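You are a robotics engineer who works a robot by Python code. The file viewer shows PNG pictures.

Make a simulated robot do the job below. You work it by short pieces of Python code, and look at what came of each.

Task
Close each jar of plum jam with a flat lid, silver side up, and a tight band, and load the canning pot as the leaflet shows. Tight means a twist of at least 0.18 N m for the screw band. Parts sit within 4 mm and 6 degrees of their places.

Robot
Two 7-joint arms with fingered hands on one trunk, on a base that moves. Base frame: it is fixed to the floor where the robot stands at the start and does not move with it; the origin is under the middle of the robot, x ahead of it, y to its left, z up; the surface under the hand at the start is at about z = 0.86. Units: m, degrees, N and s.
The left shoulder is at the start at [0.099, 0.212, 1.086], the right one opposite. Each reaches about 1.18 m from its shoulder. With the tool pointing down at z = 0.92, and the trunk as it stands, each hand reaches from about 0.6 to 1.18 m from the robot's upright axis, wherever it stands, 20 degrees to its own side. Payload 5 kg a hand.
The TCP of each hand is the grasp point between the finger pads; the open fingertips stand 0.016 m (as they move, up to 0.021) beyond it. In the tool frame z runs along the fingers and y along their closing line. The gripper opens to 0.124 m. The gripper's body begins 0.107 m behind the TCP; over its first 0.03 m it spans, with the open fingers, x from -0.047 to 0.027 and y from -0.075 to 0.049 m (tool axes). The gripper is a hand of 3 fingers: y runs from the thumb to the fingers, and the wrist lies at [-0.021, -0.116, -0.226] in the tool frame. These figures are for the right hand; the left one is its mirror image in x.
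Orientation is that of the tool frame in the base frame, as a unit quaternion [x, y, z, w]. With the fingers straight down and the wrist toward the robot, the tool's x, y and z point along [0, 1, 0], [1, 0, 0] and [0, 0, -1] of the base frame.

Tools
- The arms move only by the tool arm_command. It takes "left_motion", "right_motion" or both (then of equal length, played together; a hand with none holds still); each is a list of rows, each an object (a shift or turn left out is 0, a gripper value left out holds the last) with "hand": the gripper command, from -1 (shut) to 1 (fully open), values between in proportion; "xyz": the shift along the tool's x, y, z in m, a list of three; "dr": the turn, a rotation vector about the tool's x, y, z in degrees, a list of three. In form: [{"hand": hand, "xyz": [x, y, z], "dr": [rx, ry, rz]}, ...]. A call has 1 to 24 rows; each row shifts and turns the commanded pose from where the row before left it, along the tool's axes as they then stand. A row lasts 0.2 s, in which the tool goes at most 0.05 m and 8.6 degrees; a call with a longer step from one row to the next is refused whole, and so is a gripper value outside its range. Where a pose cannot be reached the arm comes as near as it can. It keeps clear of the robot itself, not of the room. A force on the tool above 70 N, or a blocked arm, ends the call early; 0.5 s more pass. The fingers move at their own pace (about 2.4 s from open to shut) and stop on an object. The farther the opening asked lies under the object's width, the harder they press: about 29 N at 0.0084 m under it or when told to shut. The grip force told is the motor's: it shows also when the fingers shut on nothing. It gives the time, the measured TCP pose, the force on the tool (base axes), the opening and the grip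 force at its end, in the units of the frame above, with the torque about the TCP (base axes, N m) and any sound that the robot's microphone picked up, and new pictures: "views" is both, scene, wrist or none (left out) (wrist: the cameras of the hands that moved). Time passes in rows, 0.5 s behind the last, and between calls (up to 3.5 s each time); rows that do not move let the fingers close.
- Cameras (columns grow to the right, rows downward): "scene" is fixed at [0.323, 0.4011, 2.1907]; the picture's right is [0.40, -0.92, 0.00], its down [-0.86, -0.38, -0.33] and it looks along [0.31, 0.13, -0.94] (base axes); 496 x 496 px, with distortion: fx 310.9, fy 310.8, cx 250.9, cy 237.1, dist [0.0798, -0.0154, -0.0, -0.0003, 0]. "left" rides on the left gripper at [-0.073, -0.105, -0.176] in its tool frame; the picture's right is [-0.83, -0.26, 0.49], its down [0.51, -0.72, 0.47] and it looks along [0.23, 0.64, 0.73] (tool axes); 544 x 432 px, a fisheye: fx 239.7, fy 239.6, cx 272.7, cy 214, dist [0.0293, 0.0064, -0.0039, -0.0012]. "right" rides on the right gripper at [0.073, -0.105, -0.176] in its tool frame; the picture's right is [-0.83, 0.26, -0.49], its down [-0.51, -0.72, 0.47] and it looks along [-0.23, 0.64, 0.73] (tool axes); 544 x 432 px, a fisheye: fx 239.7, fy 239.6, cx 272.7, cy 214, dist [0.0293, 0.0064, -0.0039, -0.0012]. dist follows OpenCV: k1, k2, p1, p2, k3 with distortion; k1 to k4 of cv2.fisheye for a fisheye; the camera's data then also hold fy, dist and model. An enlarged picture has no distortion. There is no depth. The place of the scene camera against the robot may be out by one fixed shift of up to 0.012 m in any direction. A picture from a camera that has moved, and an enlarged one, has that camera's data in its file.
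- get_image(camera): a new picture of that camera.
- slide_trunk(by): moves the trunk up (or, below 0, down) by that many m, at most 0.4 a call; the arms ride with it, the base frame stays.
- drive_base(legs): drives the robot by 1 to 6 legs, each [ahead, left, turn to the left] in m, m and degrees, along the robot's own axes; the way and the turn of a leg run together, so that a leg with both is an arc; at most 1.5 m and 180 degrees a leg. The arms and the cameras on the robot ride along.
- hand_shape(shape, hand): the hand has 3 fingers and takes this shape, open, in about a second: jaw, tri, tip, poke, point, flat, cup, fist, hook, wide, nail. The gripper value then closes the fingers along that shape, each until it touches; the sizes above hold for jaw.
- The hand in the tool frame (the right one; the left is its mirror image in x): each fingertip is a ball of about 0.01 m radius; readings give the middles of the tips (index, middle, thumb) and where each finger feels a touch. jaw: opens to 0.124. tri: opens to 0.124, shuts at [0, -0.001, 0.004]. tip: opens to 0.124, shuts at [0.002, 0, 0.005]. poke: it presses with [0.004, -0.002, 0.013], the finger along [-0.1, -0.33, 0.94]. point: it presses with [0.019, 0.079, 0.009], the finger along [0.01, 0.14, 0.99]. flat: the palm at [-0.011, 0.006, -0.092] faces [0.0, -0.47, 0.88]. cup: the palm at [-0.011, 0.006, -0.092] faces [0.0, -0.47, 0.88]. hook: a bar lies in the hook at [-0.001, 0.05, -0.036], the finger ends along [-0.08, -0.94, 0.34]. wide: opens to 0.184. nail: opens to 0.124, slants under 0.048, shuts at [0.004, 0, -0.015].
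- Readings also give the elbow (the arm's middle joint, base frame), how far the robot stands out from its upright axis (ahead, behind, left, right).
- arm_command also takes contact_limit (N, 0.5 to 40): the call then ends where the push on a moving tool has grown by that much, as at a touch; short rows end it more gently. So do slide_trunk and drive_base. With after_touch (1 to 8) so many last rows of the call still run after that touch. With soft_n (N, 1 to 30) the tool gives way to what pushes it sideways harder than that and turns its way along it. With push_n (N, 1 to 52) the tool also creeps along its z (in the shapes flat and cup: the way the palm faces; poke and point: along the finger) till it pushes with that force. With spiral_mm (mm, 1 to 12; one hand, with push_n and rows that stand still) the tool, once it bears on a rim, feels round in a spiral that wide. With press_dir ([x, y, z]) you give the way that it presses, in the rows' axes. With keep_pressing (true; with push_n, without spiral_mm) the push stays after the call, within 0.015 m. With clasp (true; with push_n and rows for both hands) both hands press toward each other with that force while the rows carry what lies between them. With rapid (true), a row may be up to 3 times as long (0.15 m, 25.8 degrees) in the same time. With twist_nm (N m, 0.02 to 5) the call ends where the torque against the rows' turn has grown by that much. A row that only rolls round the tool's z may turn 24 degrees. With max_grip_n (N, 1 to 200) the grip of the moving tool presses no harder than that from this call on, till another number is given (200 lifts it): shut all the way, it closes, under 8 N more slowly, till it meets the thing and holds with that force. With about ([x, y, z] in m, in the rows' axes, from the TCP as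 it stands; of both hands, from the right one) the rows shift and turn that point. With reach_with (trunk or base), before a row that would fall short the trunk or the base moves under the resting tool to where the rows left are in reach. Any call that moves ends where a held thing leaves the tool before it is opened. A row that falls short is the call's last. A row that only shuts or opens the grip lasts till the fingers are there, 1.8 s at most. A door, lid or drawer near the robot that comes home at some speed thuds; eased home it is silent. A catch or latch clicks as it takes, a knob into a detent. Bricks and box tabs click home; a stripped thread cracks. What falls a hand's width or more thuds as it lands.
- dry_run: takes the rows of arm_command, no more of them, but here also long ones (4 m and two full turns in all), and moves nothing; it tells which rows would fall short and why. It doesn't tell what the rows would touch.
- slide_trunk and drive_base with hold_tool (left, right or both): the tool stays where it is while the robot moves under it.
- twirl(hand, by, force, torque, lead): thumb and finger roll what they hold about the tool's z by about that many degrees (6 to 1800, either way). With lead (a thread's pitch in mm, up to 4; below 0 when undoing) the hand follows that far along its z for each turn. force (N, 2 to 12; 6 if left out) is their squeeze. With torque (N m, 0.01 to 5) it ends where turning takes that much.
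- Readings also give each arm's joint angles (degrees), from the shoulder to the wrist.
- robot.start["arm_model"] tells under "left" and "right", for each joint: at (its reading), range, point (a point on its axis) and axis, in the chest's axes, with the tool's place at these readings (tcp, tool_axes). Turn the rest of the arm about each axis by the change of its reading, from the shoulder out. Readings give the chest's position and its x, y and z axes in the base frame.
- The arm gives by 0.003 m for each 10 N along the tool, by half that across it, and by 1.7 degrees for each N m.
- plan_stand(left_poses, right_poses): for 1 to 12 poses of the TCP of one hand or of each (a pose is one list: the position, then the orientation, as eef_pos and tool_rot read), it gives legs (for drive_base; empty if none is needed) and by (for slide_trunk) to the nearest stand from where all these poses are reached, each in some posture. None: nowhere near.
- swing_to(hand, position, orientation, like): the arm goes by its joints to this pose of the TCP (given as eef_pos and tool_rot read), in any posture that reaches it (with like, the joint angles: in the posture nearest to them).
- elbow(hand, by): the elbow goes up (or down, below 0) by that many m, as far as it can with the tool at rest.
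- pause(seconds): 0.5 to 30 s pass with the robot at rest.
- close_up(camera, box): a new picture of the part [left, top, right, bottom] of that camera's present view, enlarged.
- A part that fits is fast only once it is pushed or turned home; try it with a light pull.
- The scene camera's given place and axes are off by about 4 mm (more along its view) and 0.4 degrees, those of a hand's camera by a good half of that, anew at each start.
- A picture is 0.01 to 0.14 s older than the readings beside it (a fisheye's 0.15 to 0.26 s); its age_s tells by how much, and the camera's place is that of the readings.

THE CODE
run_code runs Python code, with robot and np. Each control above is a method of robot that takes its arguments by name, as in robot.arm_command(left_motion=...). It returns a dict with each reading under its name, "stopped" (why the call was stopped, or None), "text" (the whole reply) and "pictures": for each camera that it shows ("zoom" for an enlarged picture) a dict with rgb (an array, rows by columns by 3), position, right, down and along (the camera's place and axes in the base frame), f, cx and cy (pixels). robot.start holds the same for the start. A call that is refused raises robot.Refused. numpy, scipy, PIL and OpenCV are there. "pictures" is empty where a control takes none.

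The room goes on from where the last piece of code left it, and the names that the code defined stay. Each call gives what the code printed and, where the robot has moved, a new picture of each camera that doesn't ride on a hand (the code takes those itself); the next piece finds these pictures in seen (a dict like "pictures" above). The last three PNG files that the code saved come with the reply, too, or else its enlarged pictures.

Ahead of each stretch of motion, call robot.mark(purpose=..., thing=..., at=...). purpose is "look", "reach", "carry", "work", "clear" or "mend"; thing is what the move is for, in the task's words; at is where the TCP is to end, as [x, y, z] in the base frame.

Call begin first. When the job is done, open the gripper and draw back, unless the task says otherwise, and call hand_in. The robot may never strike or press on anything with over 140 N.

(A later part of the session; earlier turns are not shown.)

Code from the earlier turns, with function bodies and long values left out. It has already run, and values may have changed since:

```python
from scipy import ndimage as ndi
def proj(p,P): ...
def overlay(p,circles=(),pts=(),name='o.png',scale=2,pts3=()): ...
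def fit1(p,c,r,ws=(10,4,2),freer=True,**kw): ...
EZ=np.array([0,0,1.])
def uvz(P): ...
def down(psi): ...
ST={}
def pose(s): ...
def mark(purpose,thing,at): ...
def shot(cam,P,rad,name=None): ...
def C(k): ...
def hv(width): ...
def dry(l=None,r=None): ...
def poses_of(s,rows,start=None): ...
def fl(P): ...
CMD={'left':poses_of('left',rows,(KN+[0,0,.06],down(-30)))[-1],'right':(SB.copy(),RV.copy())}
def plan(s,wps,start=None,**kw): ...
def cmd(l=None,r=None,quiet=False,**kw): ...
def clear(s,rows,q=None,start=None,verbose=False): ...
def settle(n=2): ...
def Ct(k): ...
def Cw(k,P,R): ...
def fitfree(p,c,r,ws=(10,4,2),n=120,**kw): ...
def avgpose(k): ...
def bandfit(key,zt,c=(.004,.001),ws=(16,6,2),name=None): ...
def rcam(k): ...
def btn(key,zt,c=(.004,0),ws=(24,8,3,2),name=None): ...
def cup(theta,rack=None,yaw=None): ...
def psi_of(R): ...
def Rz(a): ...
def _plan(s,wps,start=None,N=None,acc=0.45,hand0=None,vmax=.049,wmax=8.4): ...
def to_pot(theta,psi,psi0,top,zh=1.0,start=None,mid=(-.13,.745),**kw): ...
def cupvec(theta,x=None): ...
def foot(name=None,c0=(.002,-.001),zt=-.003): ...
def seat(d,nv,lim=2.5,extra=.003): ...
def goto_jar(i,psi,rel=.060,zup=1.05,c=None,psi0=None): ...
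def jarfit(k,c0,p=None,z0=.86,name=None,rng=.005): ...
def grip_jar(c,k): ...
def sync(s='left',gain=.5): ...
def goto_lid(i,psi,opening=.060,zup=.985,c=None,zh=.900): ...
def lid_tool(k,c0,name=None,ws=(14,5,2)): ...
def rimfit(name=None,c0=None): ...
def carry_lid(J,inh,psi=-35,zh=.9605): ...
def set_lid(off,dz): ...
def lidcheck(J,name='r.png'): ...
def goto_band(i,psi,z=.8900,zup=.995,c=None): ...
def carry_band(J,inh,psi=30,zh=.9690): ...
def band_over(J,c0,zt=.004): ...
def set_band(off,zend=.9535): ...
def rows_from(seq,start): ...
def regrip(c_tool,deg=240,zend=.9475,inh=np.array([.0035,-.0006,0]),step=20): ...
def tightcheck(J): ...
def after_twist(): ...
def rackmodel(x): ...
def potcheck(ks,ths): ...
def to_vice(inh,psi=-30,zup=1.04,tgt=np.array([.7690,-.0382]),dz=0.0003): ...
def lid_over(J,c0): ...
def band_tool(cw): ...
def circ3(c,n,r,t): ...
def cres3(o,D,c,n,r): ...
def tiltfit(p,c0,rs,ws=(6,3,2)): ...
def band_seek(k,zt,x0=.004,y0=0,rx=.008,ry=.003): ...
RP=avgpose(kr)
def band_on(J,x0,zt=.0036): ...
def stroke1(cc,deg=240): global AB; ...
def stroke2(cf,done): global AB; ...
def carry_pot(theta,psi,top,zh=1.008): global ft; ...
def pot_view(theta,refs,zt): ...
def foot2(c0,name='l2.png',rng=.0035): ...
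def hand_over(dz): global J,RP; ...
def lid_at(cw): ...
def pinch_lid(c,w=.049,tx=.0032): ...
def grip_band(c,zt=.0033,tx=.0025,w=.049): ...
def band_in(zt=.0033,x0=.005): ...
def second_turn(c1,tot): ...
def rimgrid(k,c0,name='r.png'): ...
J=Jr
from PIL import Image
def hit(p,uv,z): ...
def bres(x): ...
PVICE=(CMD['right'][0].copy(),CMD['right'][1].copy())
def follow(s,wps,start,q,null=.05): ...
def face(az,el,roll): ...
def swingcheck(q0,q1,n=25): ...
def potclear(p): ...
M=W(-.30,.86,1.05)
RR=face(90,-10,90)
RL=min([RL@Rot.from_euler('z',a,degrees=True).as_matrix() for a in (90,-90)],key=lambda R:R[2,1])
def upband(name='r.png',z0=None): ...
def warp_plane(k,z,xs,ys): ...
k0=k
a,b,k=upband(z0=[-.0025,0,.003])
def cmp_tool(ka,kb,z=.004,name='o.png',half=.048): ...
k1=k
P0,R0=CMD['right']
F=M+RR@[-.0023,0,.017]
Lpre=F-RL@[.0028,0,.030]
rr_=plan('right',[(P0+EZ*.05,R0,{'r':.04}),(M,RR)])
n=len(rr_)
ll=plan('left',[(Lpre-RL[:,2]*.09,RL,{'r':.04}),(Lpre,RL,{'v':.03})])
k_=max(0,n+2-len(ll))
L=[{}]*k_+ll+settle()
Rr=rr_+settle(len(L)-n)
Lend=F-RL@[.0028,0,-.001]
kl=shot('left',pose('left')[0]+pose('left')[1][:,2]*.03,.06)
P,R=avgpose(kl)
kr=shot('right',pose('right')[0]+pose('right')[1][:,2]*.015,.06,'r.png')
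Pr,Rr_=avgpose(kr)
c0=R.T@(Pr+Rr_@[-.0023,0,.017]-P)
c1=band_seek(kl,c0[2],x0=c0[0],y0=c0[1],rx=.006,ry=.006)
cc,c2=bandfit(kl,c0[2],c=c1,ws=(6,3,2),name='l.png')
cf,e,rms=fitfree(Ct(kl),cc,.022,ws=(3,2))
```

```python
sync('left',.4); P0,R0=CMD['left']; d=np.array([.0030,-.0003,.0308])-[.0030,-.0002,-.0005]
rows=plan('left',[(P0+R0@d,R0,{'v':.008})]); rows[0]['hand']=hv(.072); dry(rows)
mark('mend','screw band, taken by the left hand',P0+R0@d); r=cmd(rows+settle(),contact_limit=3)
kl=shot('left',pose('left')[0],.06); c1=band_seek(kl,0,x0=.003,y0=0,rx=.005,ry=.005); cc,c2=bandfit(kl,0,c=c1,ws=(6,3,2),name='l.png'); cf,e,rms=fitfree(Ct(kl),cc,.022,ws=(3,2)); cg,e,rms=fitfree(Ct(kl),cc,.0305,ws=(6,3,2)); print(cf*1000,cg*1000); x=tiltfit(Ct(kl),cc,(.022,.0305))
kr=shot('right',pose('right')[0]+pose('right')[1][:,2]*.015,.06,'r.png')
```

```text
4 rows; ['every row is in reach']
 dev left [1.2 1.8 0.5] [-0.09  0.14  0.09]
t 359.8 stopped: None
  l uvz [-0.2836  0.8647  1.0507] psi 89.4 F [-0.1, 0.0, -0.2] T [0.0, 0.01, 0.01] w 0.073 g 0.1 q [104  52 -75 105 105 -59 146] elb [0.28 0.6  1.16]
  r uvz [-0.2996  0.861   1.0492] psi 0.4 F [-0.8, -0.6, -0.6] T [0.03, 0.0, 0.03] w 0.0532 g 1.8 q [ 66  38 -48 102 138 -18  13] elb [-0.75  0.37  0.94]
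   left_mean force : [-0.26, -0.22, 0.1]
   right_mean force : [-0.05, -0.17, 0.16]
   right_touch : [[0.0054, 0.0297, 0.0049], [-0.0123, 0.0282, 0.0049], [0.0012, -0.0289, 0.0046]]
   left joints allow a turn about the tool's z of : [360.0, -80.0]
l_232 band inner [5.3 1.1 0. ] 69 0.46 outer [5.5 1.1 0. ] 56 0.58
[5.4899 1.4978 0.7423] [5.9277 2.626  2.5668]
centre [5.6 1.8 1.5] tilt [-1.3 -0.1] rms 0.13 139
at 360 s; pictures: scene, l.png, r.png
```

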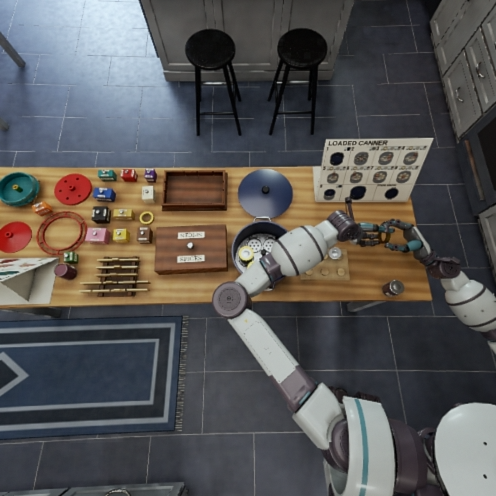

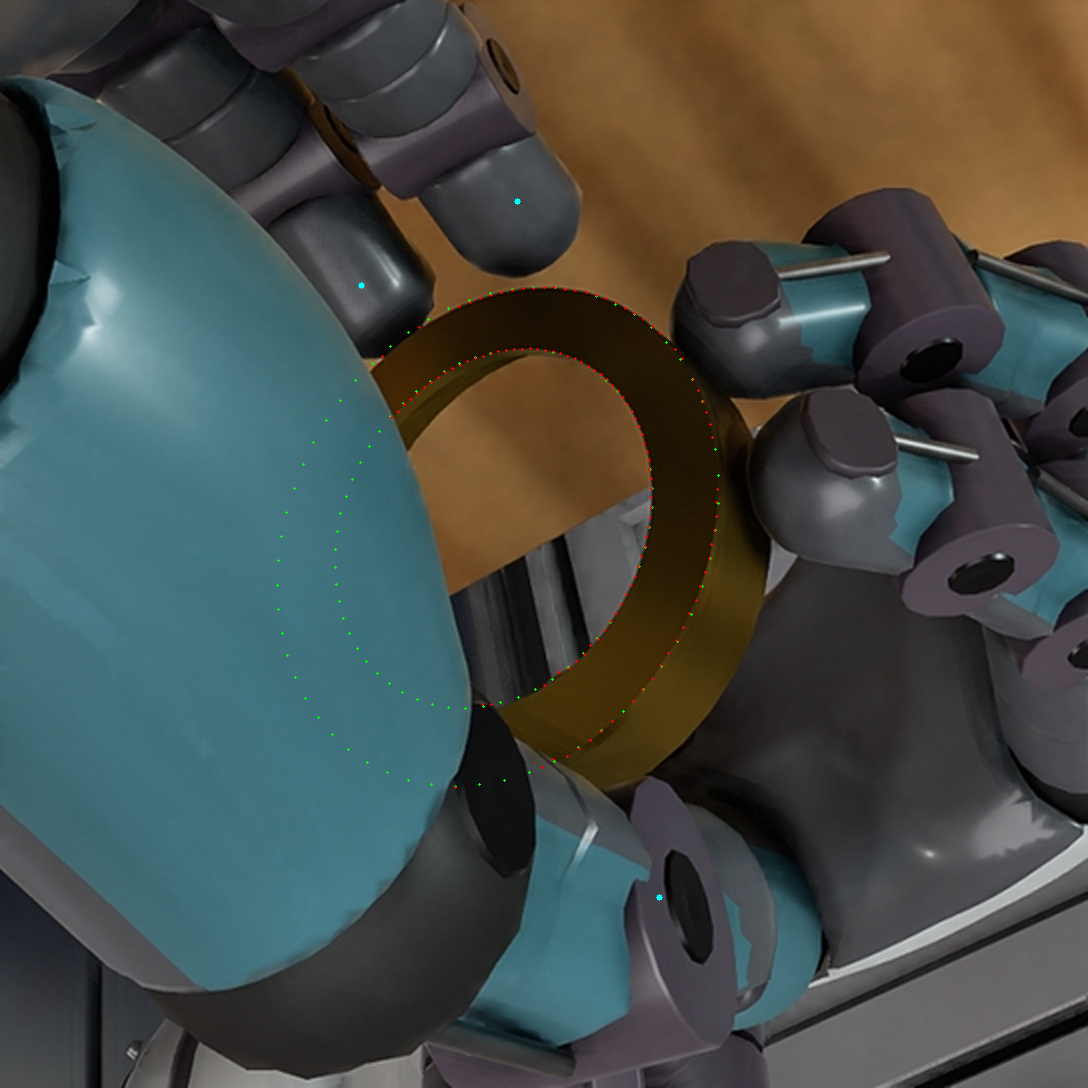

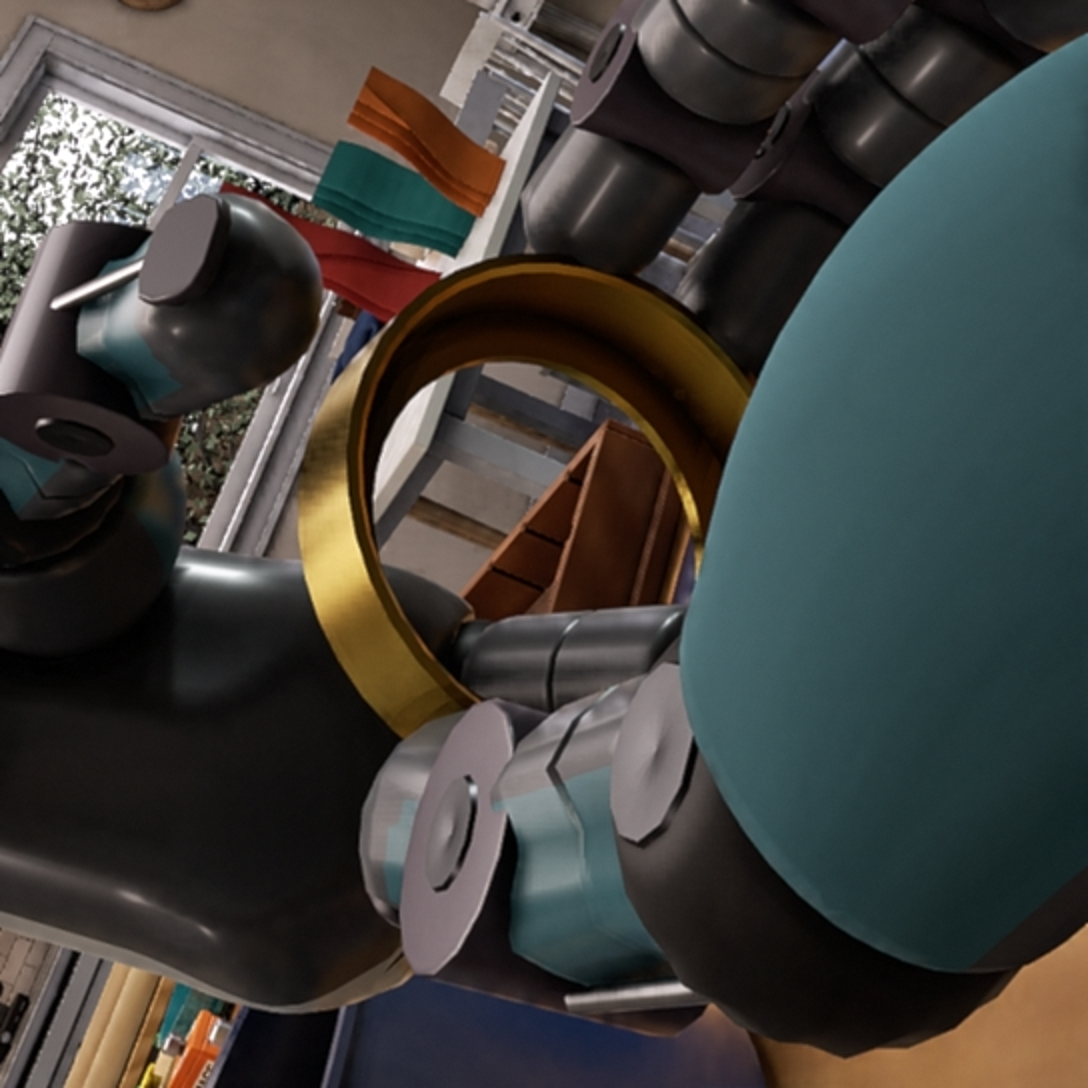

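```python
r=cmd([{'xyz':[.0026,.0013,.0012]},{},{'hand':hv(.0528)}]+settle(2)); print(ST['left_fingertips'])
kl=shot('left',pose('left')[0],.06); c1=band_seek(kl,0,x0=.003,y0=0,rx=.005,ry=.005); cc,c2=bandfit(kl,0,c=c1,ws=(6,3,2),name='l.png'); x=tiltfit(Ct(kl),cc,(.022,.0305)); kl0=kl
kr=shot('right',pose('right')[0]+pose('right')[1][:,2]*.015,.06,'r.png')
```

```text
dev left [2.7 1.1 1.4] [-0.05  0.06 -0.08]
t 362.2 stopped: None
  l uvz [-0.2831  0.8614  1.0501] psi 89.4 F [0.1, 1.2, 0.4] T [-0.03, 0.06, 0.01] w 0.0528 g 1.5 q [104  52 -75 106 105 -59 146] elb [0.28 0.6  1.16]
  r uvz [-0.2997  0.8609  1.0492] psi 0.4 F [-1.4, -0.3, -0.9] T [0.03, 0.0, 0.04] w 0.0532 g 3.7 q [ 66  38 -48 102 138 -18  13] elb [-0.75  0.37  0.94]
   left_mean force : [0.04, 0.14, 0.32]
   left_touch : [[-0.0048, 0.0275, 0.0049], None, [-0.0007, -0.0312, 0.0039]]
   right_mean force : [-0.13, -0.17, -0.5]
   right_touch : [[0.0062, 0.0306, 0.0052], [-0.013, 0.0285, 0.0051], [0.0018, -0.0291, 0.0034]]
   left joints allow a turn about the tool's z of : [360.0, -80.0]
[[-0.009, 0.035, 0.0046], [0.0164, 0.0348, 0.0037], [0.0008, -0.04, 0.0033]]
l_234 band inner [ 2.6 -0.4  0. ] 63 0.44 outer [ 2.6 -0.4  0. ] 59 0.48
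centre [ 2.4 -0.9 -0.6] tilt [-0.9  0.7] rms 0.12 139
at 362 s; pictures: scene, l.png, r.png
```

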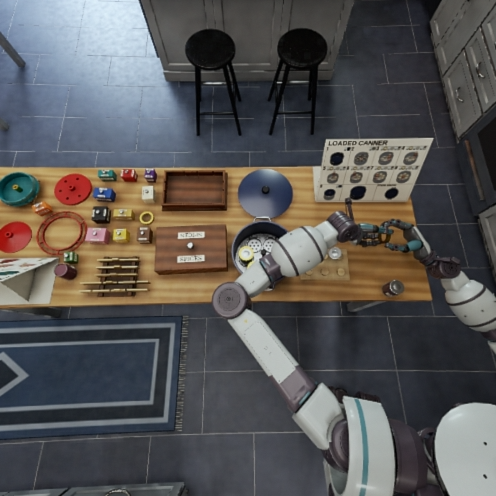

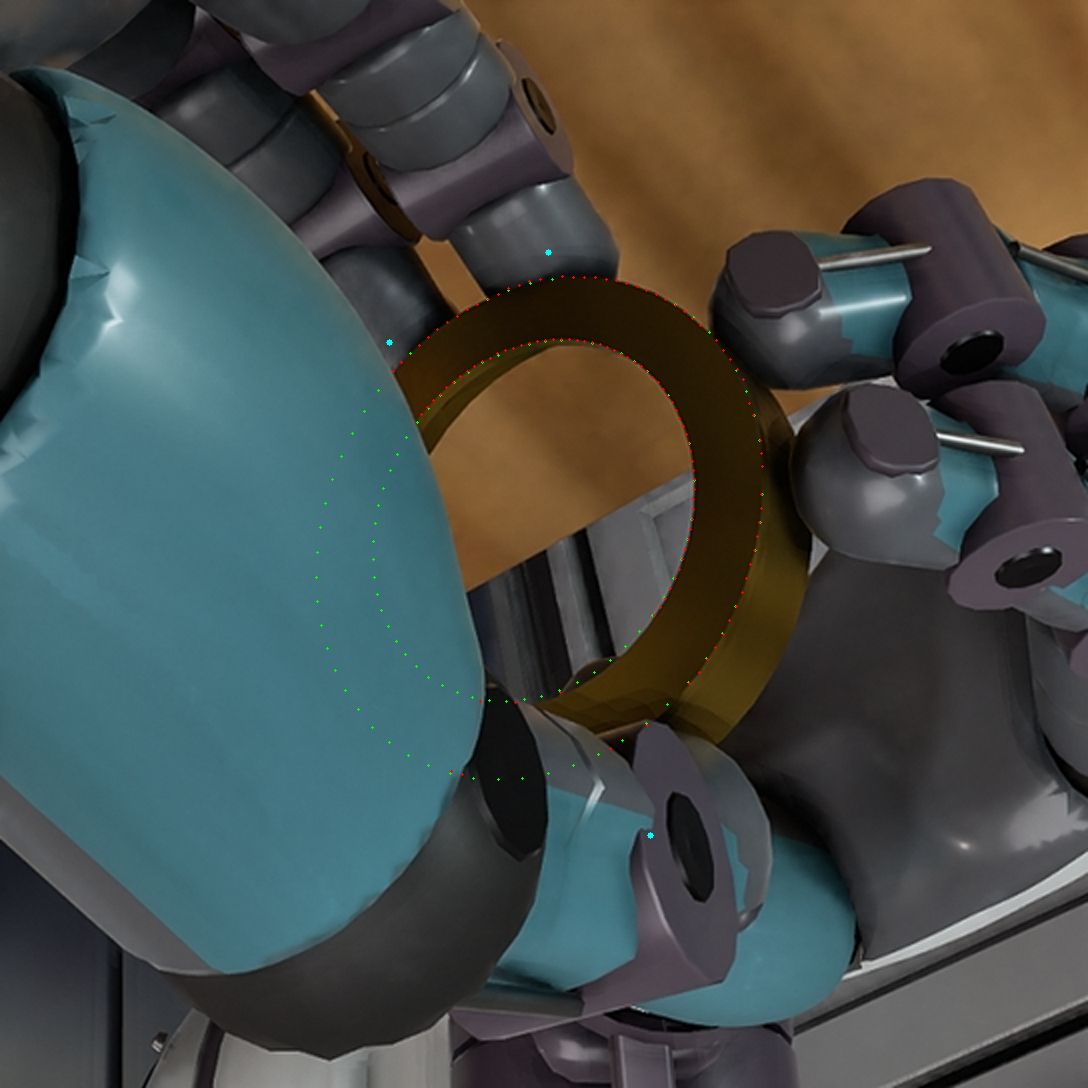

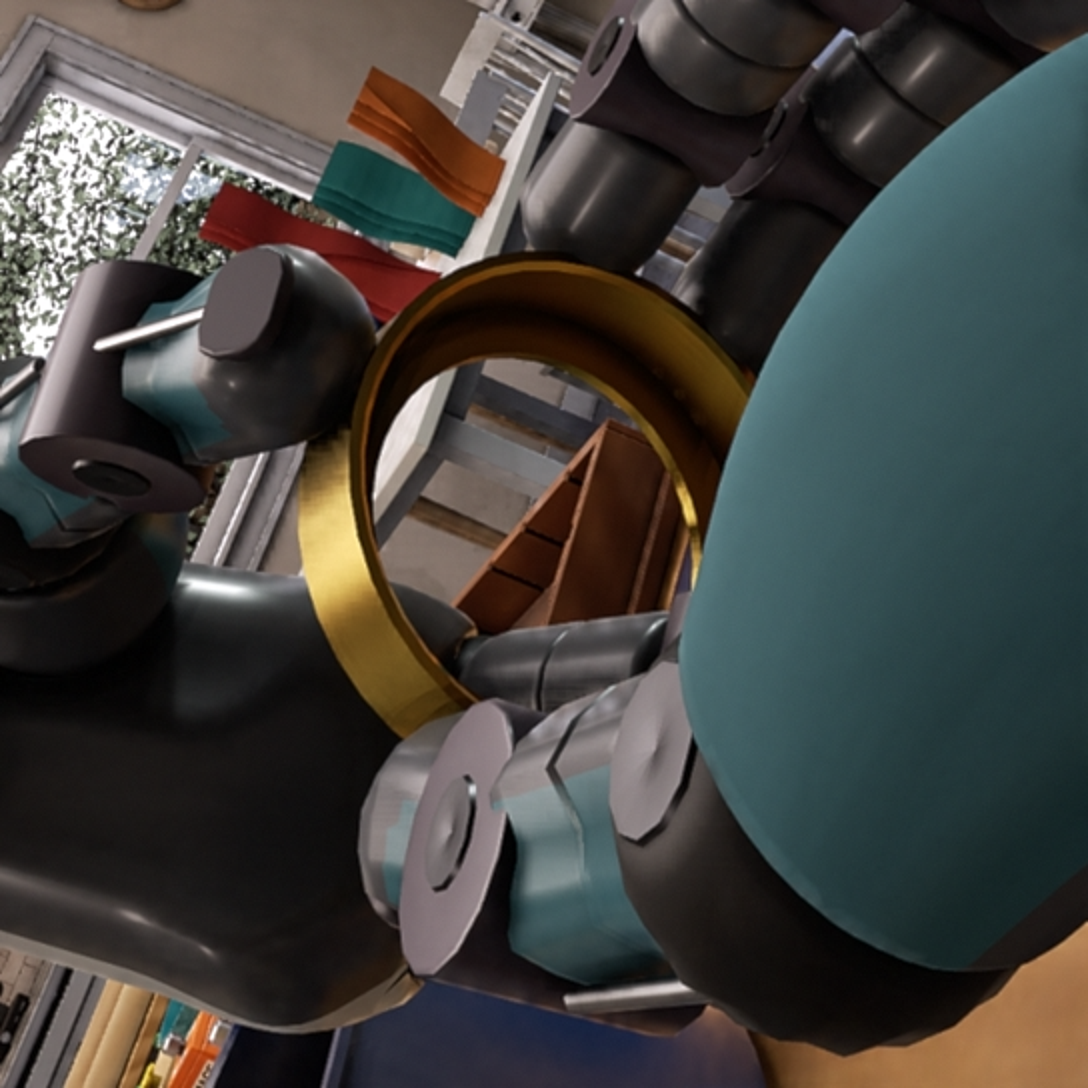

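```python
r=cmd([{'hand':hv(.0508)}]+settle(3)); print(ST['left_fingertips'])
kl=shot('left',pose('left')[0],.06); c1=band_seek(kl,0,x0=.003,y0=0,rx=.005,ry=.005); cc,c2=bandfit(kl,0,c=c1,ws=(6,3,2),name='l.png'); x=tiltfit(Ct(kl),cc,(.022,.0305)); kl0=kl
```

```text
dev left [2.5 1.  1.4] [-0.05 -0.02  0.09]
t 363.5 stopped: None
  l uvz [-0.2833  0.8614  1.0501] psi 89.5 F [-0.2, -0.3, -0.6] T [-0.01, -0.01, 0.0] w 0.0529 g 6.8 q [104  52 -75 106 105 -59 146] elb [0.28 0.6  1.16]
  r uvz [-0.2996  0.8609  1.0492] psi 0.4 F [-0.8, 0.6, -0.6] T [0.0, 0.0, 0.01] w 0.0541 g 3.1 q [ 66  38 -48 102 138 -18  13] elb [-0.75  0.37  0.94]
   left_mean force : [0.21, 0.38, 0.31]
   left_touch : [[-0.0043, 0.0276, 0.0052], [0.0128, 0.0269, 0.0043], [0.0003, -0.0304, 0.0026]]
   right_mean force : [-0.21, -0.23, -0.22]
   right_touch : [[0.005, 0.0303, 0.0048], [-0.013, 0.028, 0.0043], [0.0014, -0.0287, 0.0046]]
   left joints allow a turn about the tool's z of : [360.0, -80.0]
[[-0.0084, 0.0343, 0.0044], [0.0159, 0.0349, 0.0051], [0.0008, -0.0401, 0.0033]]
l_236 band inner [ 3. -0.  0.] 65 0.36 outer [ 3.  -0.1  0. ] 56 0.39
centre [3.1 0.1 0.5] tilt [-0.7  0.9] rms 0.147 136
at 364 s; pictures: scene, l.png
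```

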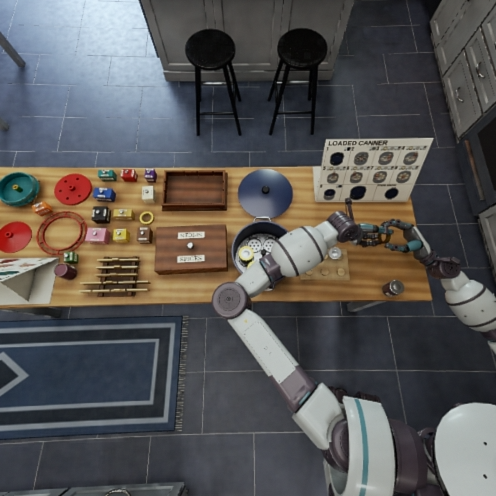

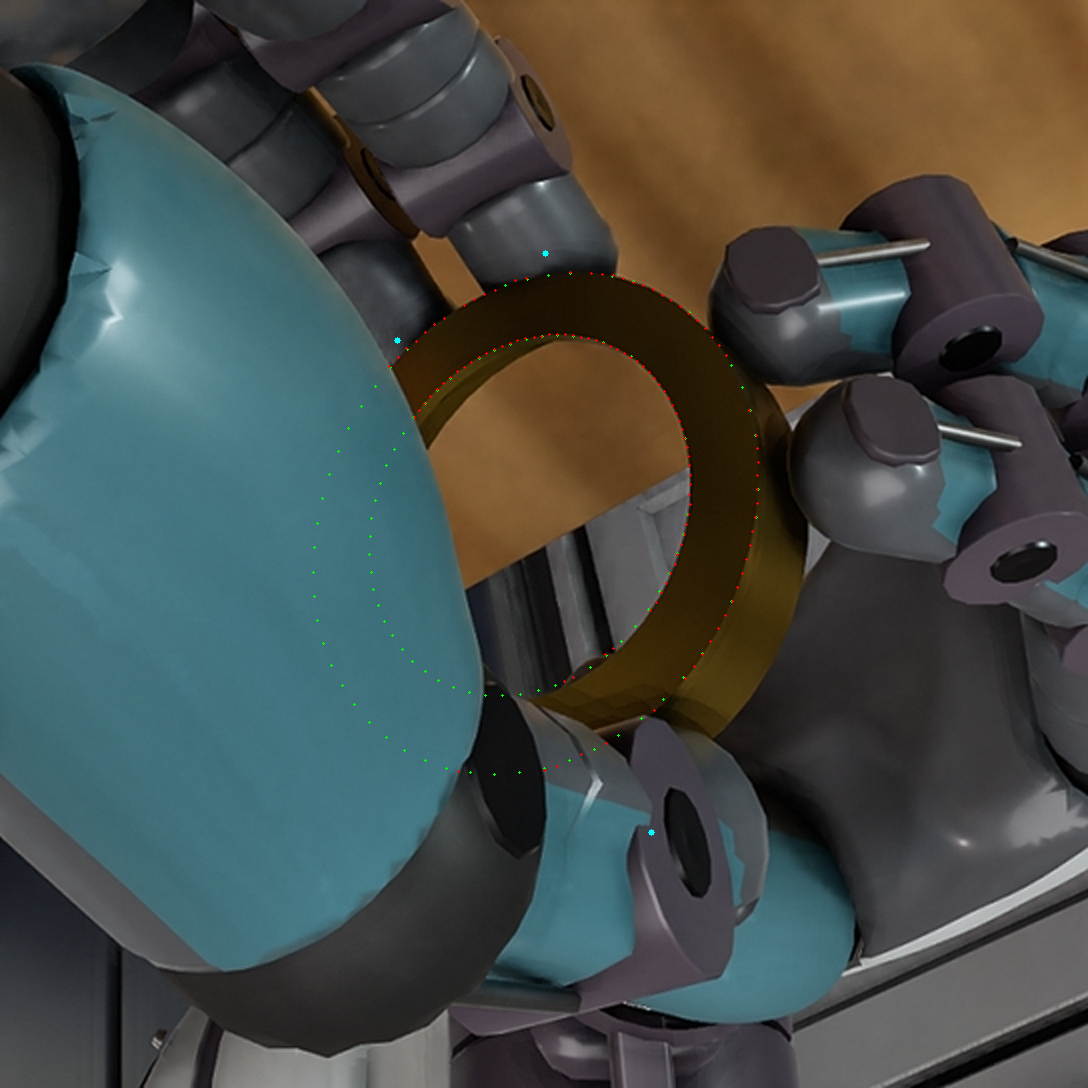

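```python
sync('left',.4); sync('right',.4)
ks=shot('scene',[*J,.93],.07,'s.png'); p=C(ks); cj,_,e,rms=fit1(p,[*J,.9463],.0271,ws=(8,3,2),freer=False,n=120); print('jar lid by scene',cj,J,len(e),rms)
Pv,Rv=PVICE; Pre=Pv-Rv[:,2]*.062; P0,R0=CMD['right']
rr_=plan('right',[(P0-R0[:,2]*.055,R0,{'r':.025,'v':.035}),(Pre-Rv[:,2]*.012+[0,0,.10],Rv,{'r':.06,'hand':hv(.095)}),(Pre,Rv,{'r':.025}),(Pv-Rv[:,2]*.03,Rv,{'v':.02})])
P0,R0=CMD['left']; Rh=down(30); Ph=np.r_[J,.9662]-Rh@np.r_[.003,0,0]
ll=plan('left',[(Ph+[0,0,.06],Rh,{'r':.04}),(Ph,Rh,{'v':.02})])
dl=max(3,len(rr_)+1-len(ll)); L=[{}]*(1+dl)+ll+settle(); Rr=[{'hand':hv(.078)}]+rr_; Rr+=settle(len(L)-len(Rr)); print(len(ll),len(rr_),len(L))
def hs(s,P,R):
    m=1 if s=='right' else -1
    pts=np.array([[0,.045,0,.025],[0,-.045,0,.018],[0,.045,-.05,.03],[0,-.05,-.06,.03],[-.005*m,0,-.11,.05],[-.01*m,-.06,-.17,.05],[-.021*m,-.116,-.226,.065],[.073*m,-.105,-.176,.035]]); return P+pts[:,:3]@R.T,pts[:,3]
def handgap(L,Rr):
    out=[]
    for a,b in zip(poses_of('left',L,CMD['left']),poses_of('right',Rr,CMD['right'])):
        x,ra=hs('left',*a); y,rb=hs('right',*b); g=(np.linalg.norm(x[:,None]-y[None],axis=2)-ra[:,None]-rb[None]).min()
        gj=(np.hypot(np.maximum(0,np.linalg.norm(y[:,:2]-J,axis=1)-.03),np.maximum(0,y[:,2]-.947))-rb).min(); out.append((round(g*1000),round(gj*1000)))
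    print(out)
handgap(L,Rr); clear('left',L); clear('right',Rr); d=dry(L,Rr)
```

```text
jar lid by scene [ 0.7656 -0.0414  0.9463] [ 0.7678 -0.0396] 117 0.48500966818770413
15 11 21
[(17, 89), (22, 102), (38, 104), (46, 84), (64, 65), (90, 58), (109, 51), (131, 40), (142, 23), (143, 17), (128, 7), (114, -1), (108, -1), (102, -1), (93, -1), (75, -1), (54, -1), (37, -1), (26, -1), (26, -1), (26, -1)]
21 rows: pot clearance 0.105, joint margin 11, err 0.000, end q [ 131   16 -107  122   72 -102  144] elb [0.01 0.7  1.33]
21 rows: pot clearance 0.494, joint margin 3, err 0.000, end q [ 74  65 -92 133 133  44   7] elb [-0.87  0.26  1.07]
21 rows; ['every row is in reach']
at 364 s; pictures: scene, s.png
```

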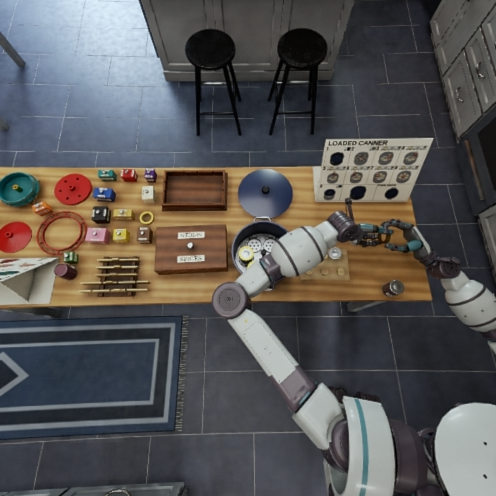

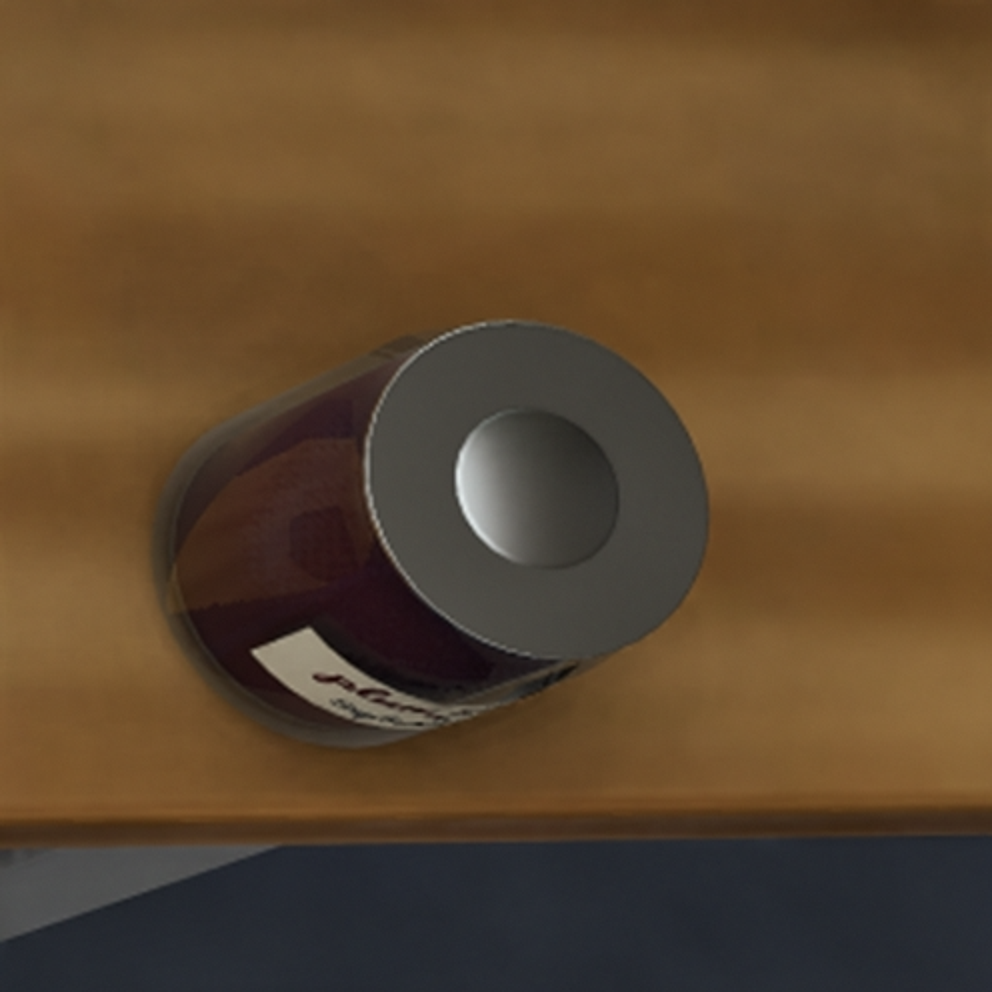

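```python
mark('carry','screw band',Ph); r=cmd(L,Rr); print(ST['left_fingertips'])
kl=shot('left',pose('left')[0],.06); c1=band_seek(kl,0,x0=.003,y0=0,rx=.005,ry=.005); cc,c2=bandfit(kl,0,c=c1,ws=(6,3,2),name='l.png'); x=tiltfit(Ct(kl),cc,(.022,.0305))
P,R=avgpose(kl); lt=R.T@(np.r_[J,.9463]-P); b=btn(kl,lt[2],c=lt[:2],name='l2.png'); print('lid by left',P+R@b)
kr=shot('right',[*J,.93],.06); Pr,Rr_=avgpose(kr); p=Cw(kr,Pr,Rr_); cr,_,e,rms=fit1(p,[*J,.9463],.0271,ws=(14,5,2),freer=False,n=120); print('lid by right',cr,len(e),rms,'in tool',Rr_.T@(np.r_[cr[:2],Pr[2]-.006]-Pr)); overlay(p,[(cr,.0271)],pts=e,name='r.png'); print('J in vice tool was',RP[1].T@(np.r_[J,RP[0][2]]-RP[0]))
```

```text
dev left [-2.   1.  -1.4] [ 0.07 -0.25 -0.05]
 dev right [ 1.4 -1.7  0.6] [ 0.02 -0.19  0.08]
t 368.9 stopped: None
  l uvz [-0.3567  0.686   0.9648] psi 30.0 F [0.6, -0.5, -1.2] T [0.0, 0.0, 0.0] w 0.0529 g 8.1 q [ 133   16 -109  121   73 -100  144] elb [0.   0.7  1.34]
  r uvz [-0.3737  0.6726  0.9015] psi -31.6 F [0.1, -0.1, -0.5] T [-0.01, 0.01, -0.05] w 0.0952 g 0.0 q [ 64  65 -81 133 135  41   2] elb [-0.87  0.23  1.04]
   left_mean force : [0.24, -0.25, -0.08]
   left_touch : [[-0.0049, 0.0283, 0.0045], [0.0133, 0.0262, 0.0043], [-0.0006, -0.0315, 0.0035]]
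   right_mean force : [0.05, -0.08, 0.44]
   left joints allow a turn about the tool's z of : [110.0, -30.0]
   right joints allow a turn about the tool's z of : [20.0, -310.0]
[[-0.0084, 0.0343, 0.0044], [0.0164, 0.0334, 0.004], [-0.0009, -0.0387, 0.0024]]
l_238 band inner [ 2.5 -0.7  0. ] 63 0.43 outer [ 2.6 -0.2  0. ] 63 0.46
centre [ 2.3 -1.  -0.9] tilt [-0.1  0.4] rms 0.143 148
l_238 button [ 3.6 -3.  18.7] 85 0.45 r 12.97
lid by left [ 0.7668 -0.0431  0.9463]
lid by right [ 0.7662 -0.0395  0.9463] 58 0.5844923261656937 in tool [-0.0009 -0.0044  0.0258]
J in vice tool was [-0.0009 -0.0045 -0.0049]
at 369 s; pictures: scene, l.png, l2.png, r.png
```

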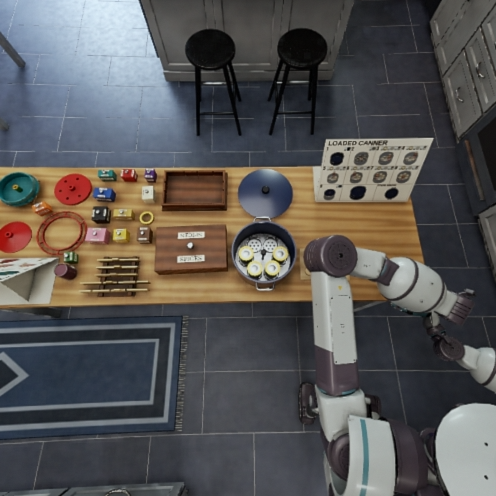

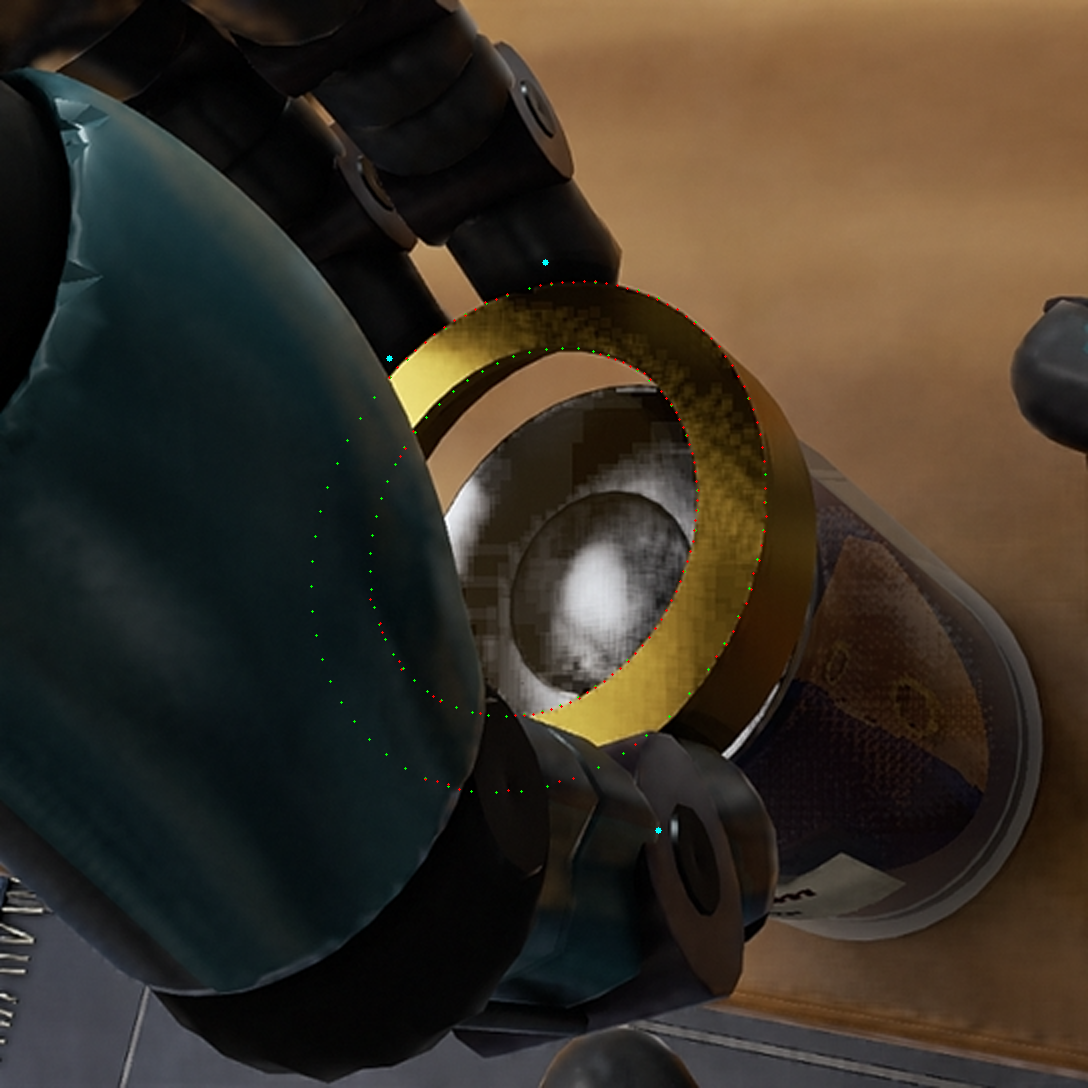

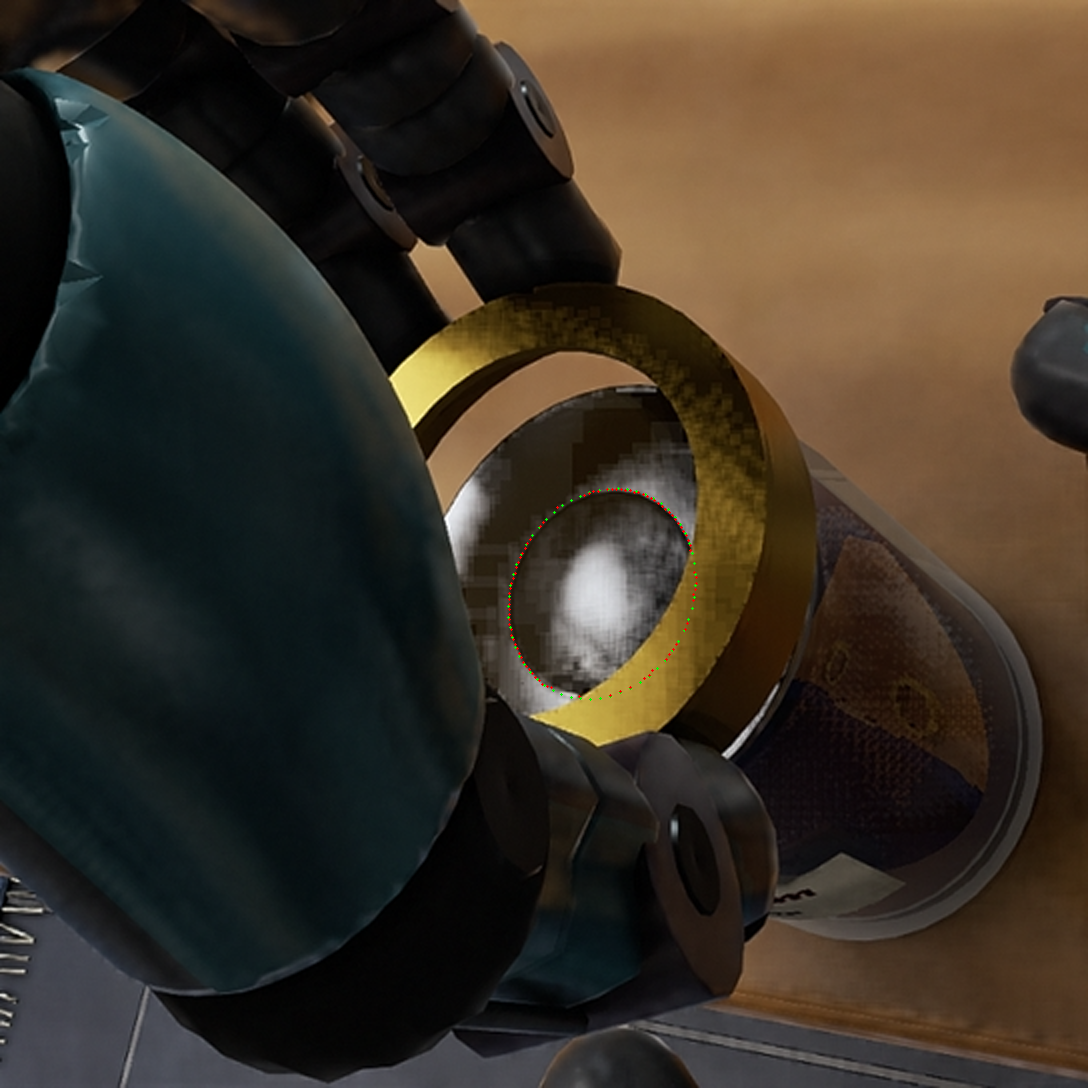

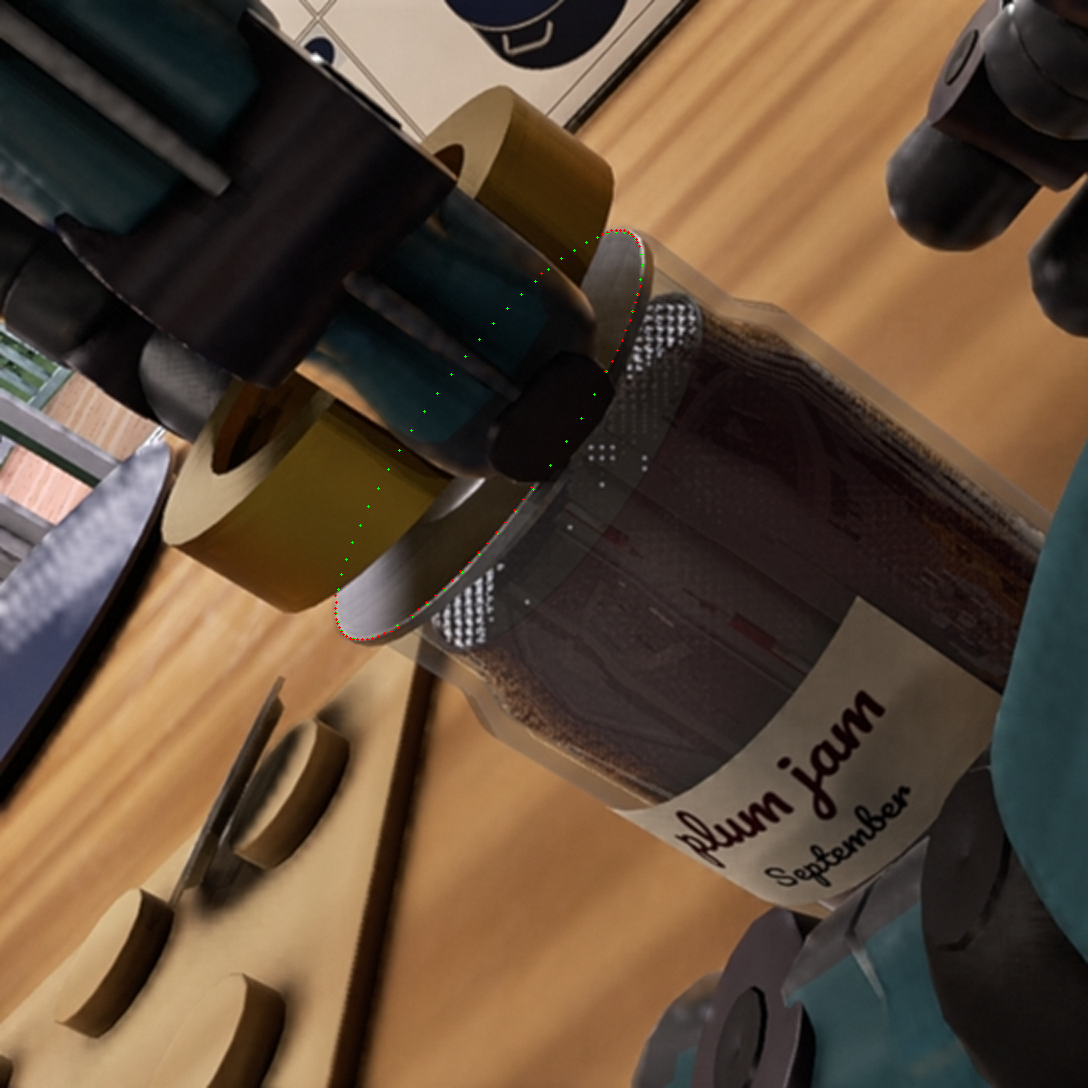

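```python
sync('right',.4); P0,R0=CMD['right']; Pt=P0+R0@[0,-.001,.0305]; print(Pt-PVICE[0])
mark('reach','jar of plum jam, to hold it against the twist',Pt)
rows=plan('right',[(Pt,R0,{'v':.012,'hand':hv(.082)})]); r=cmd(None,rows+[{},{'hand':-1}]+settle(2))
kr=shot('right',[*J,.93],.06); RP=avgpose(kr); p=rcam(kr); cr,_,e,rms=fit1(p,[*J,.9463],.0271,ws=(24,8,2),freer=False,n=120); print('lid by right',cr,len(e),rms,RP[1].T@(np.r_[cr[:2],RP[0][2]]-RP[0])); sync('right',.7)
J=cr[:2].copy(); cc,b=band_over(J,[.0025,-.0005],zt=0.)
```

```text
[-0.0018  0.0008  0.0001]
 dev right [ 0.7  1.  -0.4] [ 0.01 -0.11  0.05]
t 372.0 stopped: None
  l uvz [-0.3564  0.6862  0.965 ] psi 30.0 F [0.2, -0.1, 0.1] T [0.02, 0.01, -0.01] w 0.0529 g 7.3 q [ 133   16 -109  122   73 -100  144] elb [0.01 0.7  1.34]
  r uvz [-0.3479  0.6895  0.8948] psi -31.6 F [-0.1, 1.2, -0.1] T [-0.05, 0.07, 0.02] w 0.0462 g 29.7 q [ 65  60 -81 132 138  42  -1] elb [-0.85  0.26  1.02]
   left_mean force : [-0.15, 0.12, 0.1]
   left_touch : [[-0.0049, 0.0272, 0.0049], [0.0127, 0.0272, 0.0043], [0.0003, -0.0311, 0.0033]]
   right_mean force : [-0.03, 0.18, 0.03]
   right_touch : [[0.0081, 0.0254, 0.0025], [-0.0163, 0.0259, 0.0025], [-0.0007, -0.0299, 0.0017]]
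   right joints allow a turn about the tool's z of : [20.0, -300.0]
lid by right [ 0.7625 -0.0443  0.9463] 41 0.589294437318247 [-0.0023 -0.0075 -0.0116]
l_241 band inner [ 3.  -0.5  0. ] 54 0.41 outer [ 3.  -0.2  0. ] 62 0.48
free [ 2.4 -1.6 -2.1]
l_241 button [ 3.4 -9.1 18.3] 54 0.57 r 13.07
jar by pose in tool [ 5.7 -7.4 18.3]
band by left [ 0.7688 -0.0402  0.9646] by right [ 0.7729 -0.0333  0.9634] 70 0.65 at left z [ 0.7687 -0.0381  0.9646]
offset to lid [ -5.   -7.1 -18.3] to jar (left) [-6.2 -4.1] (right) [-6.1 -6.2] tilt [-0.03 -0.21]
at 372 s; pictures: scene, l.png, l2.png, r.png
```

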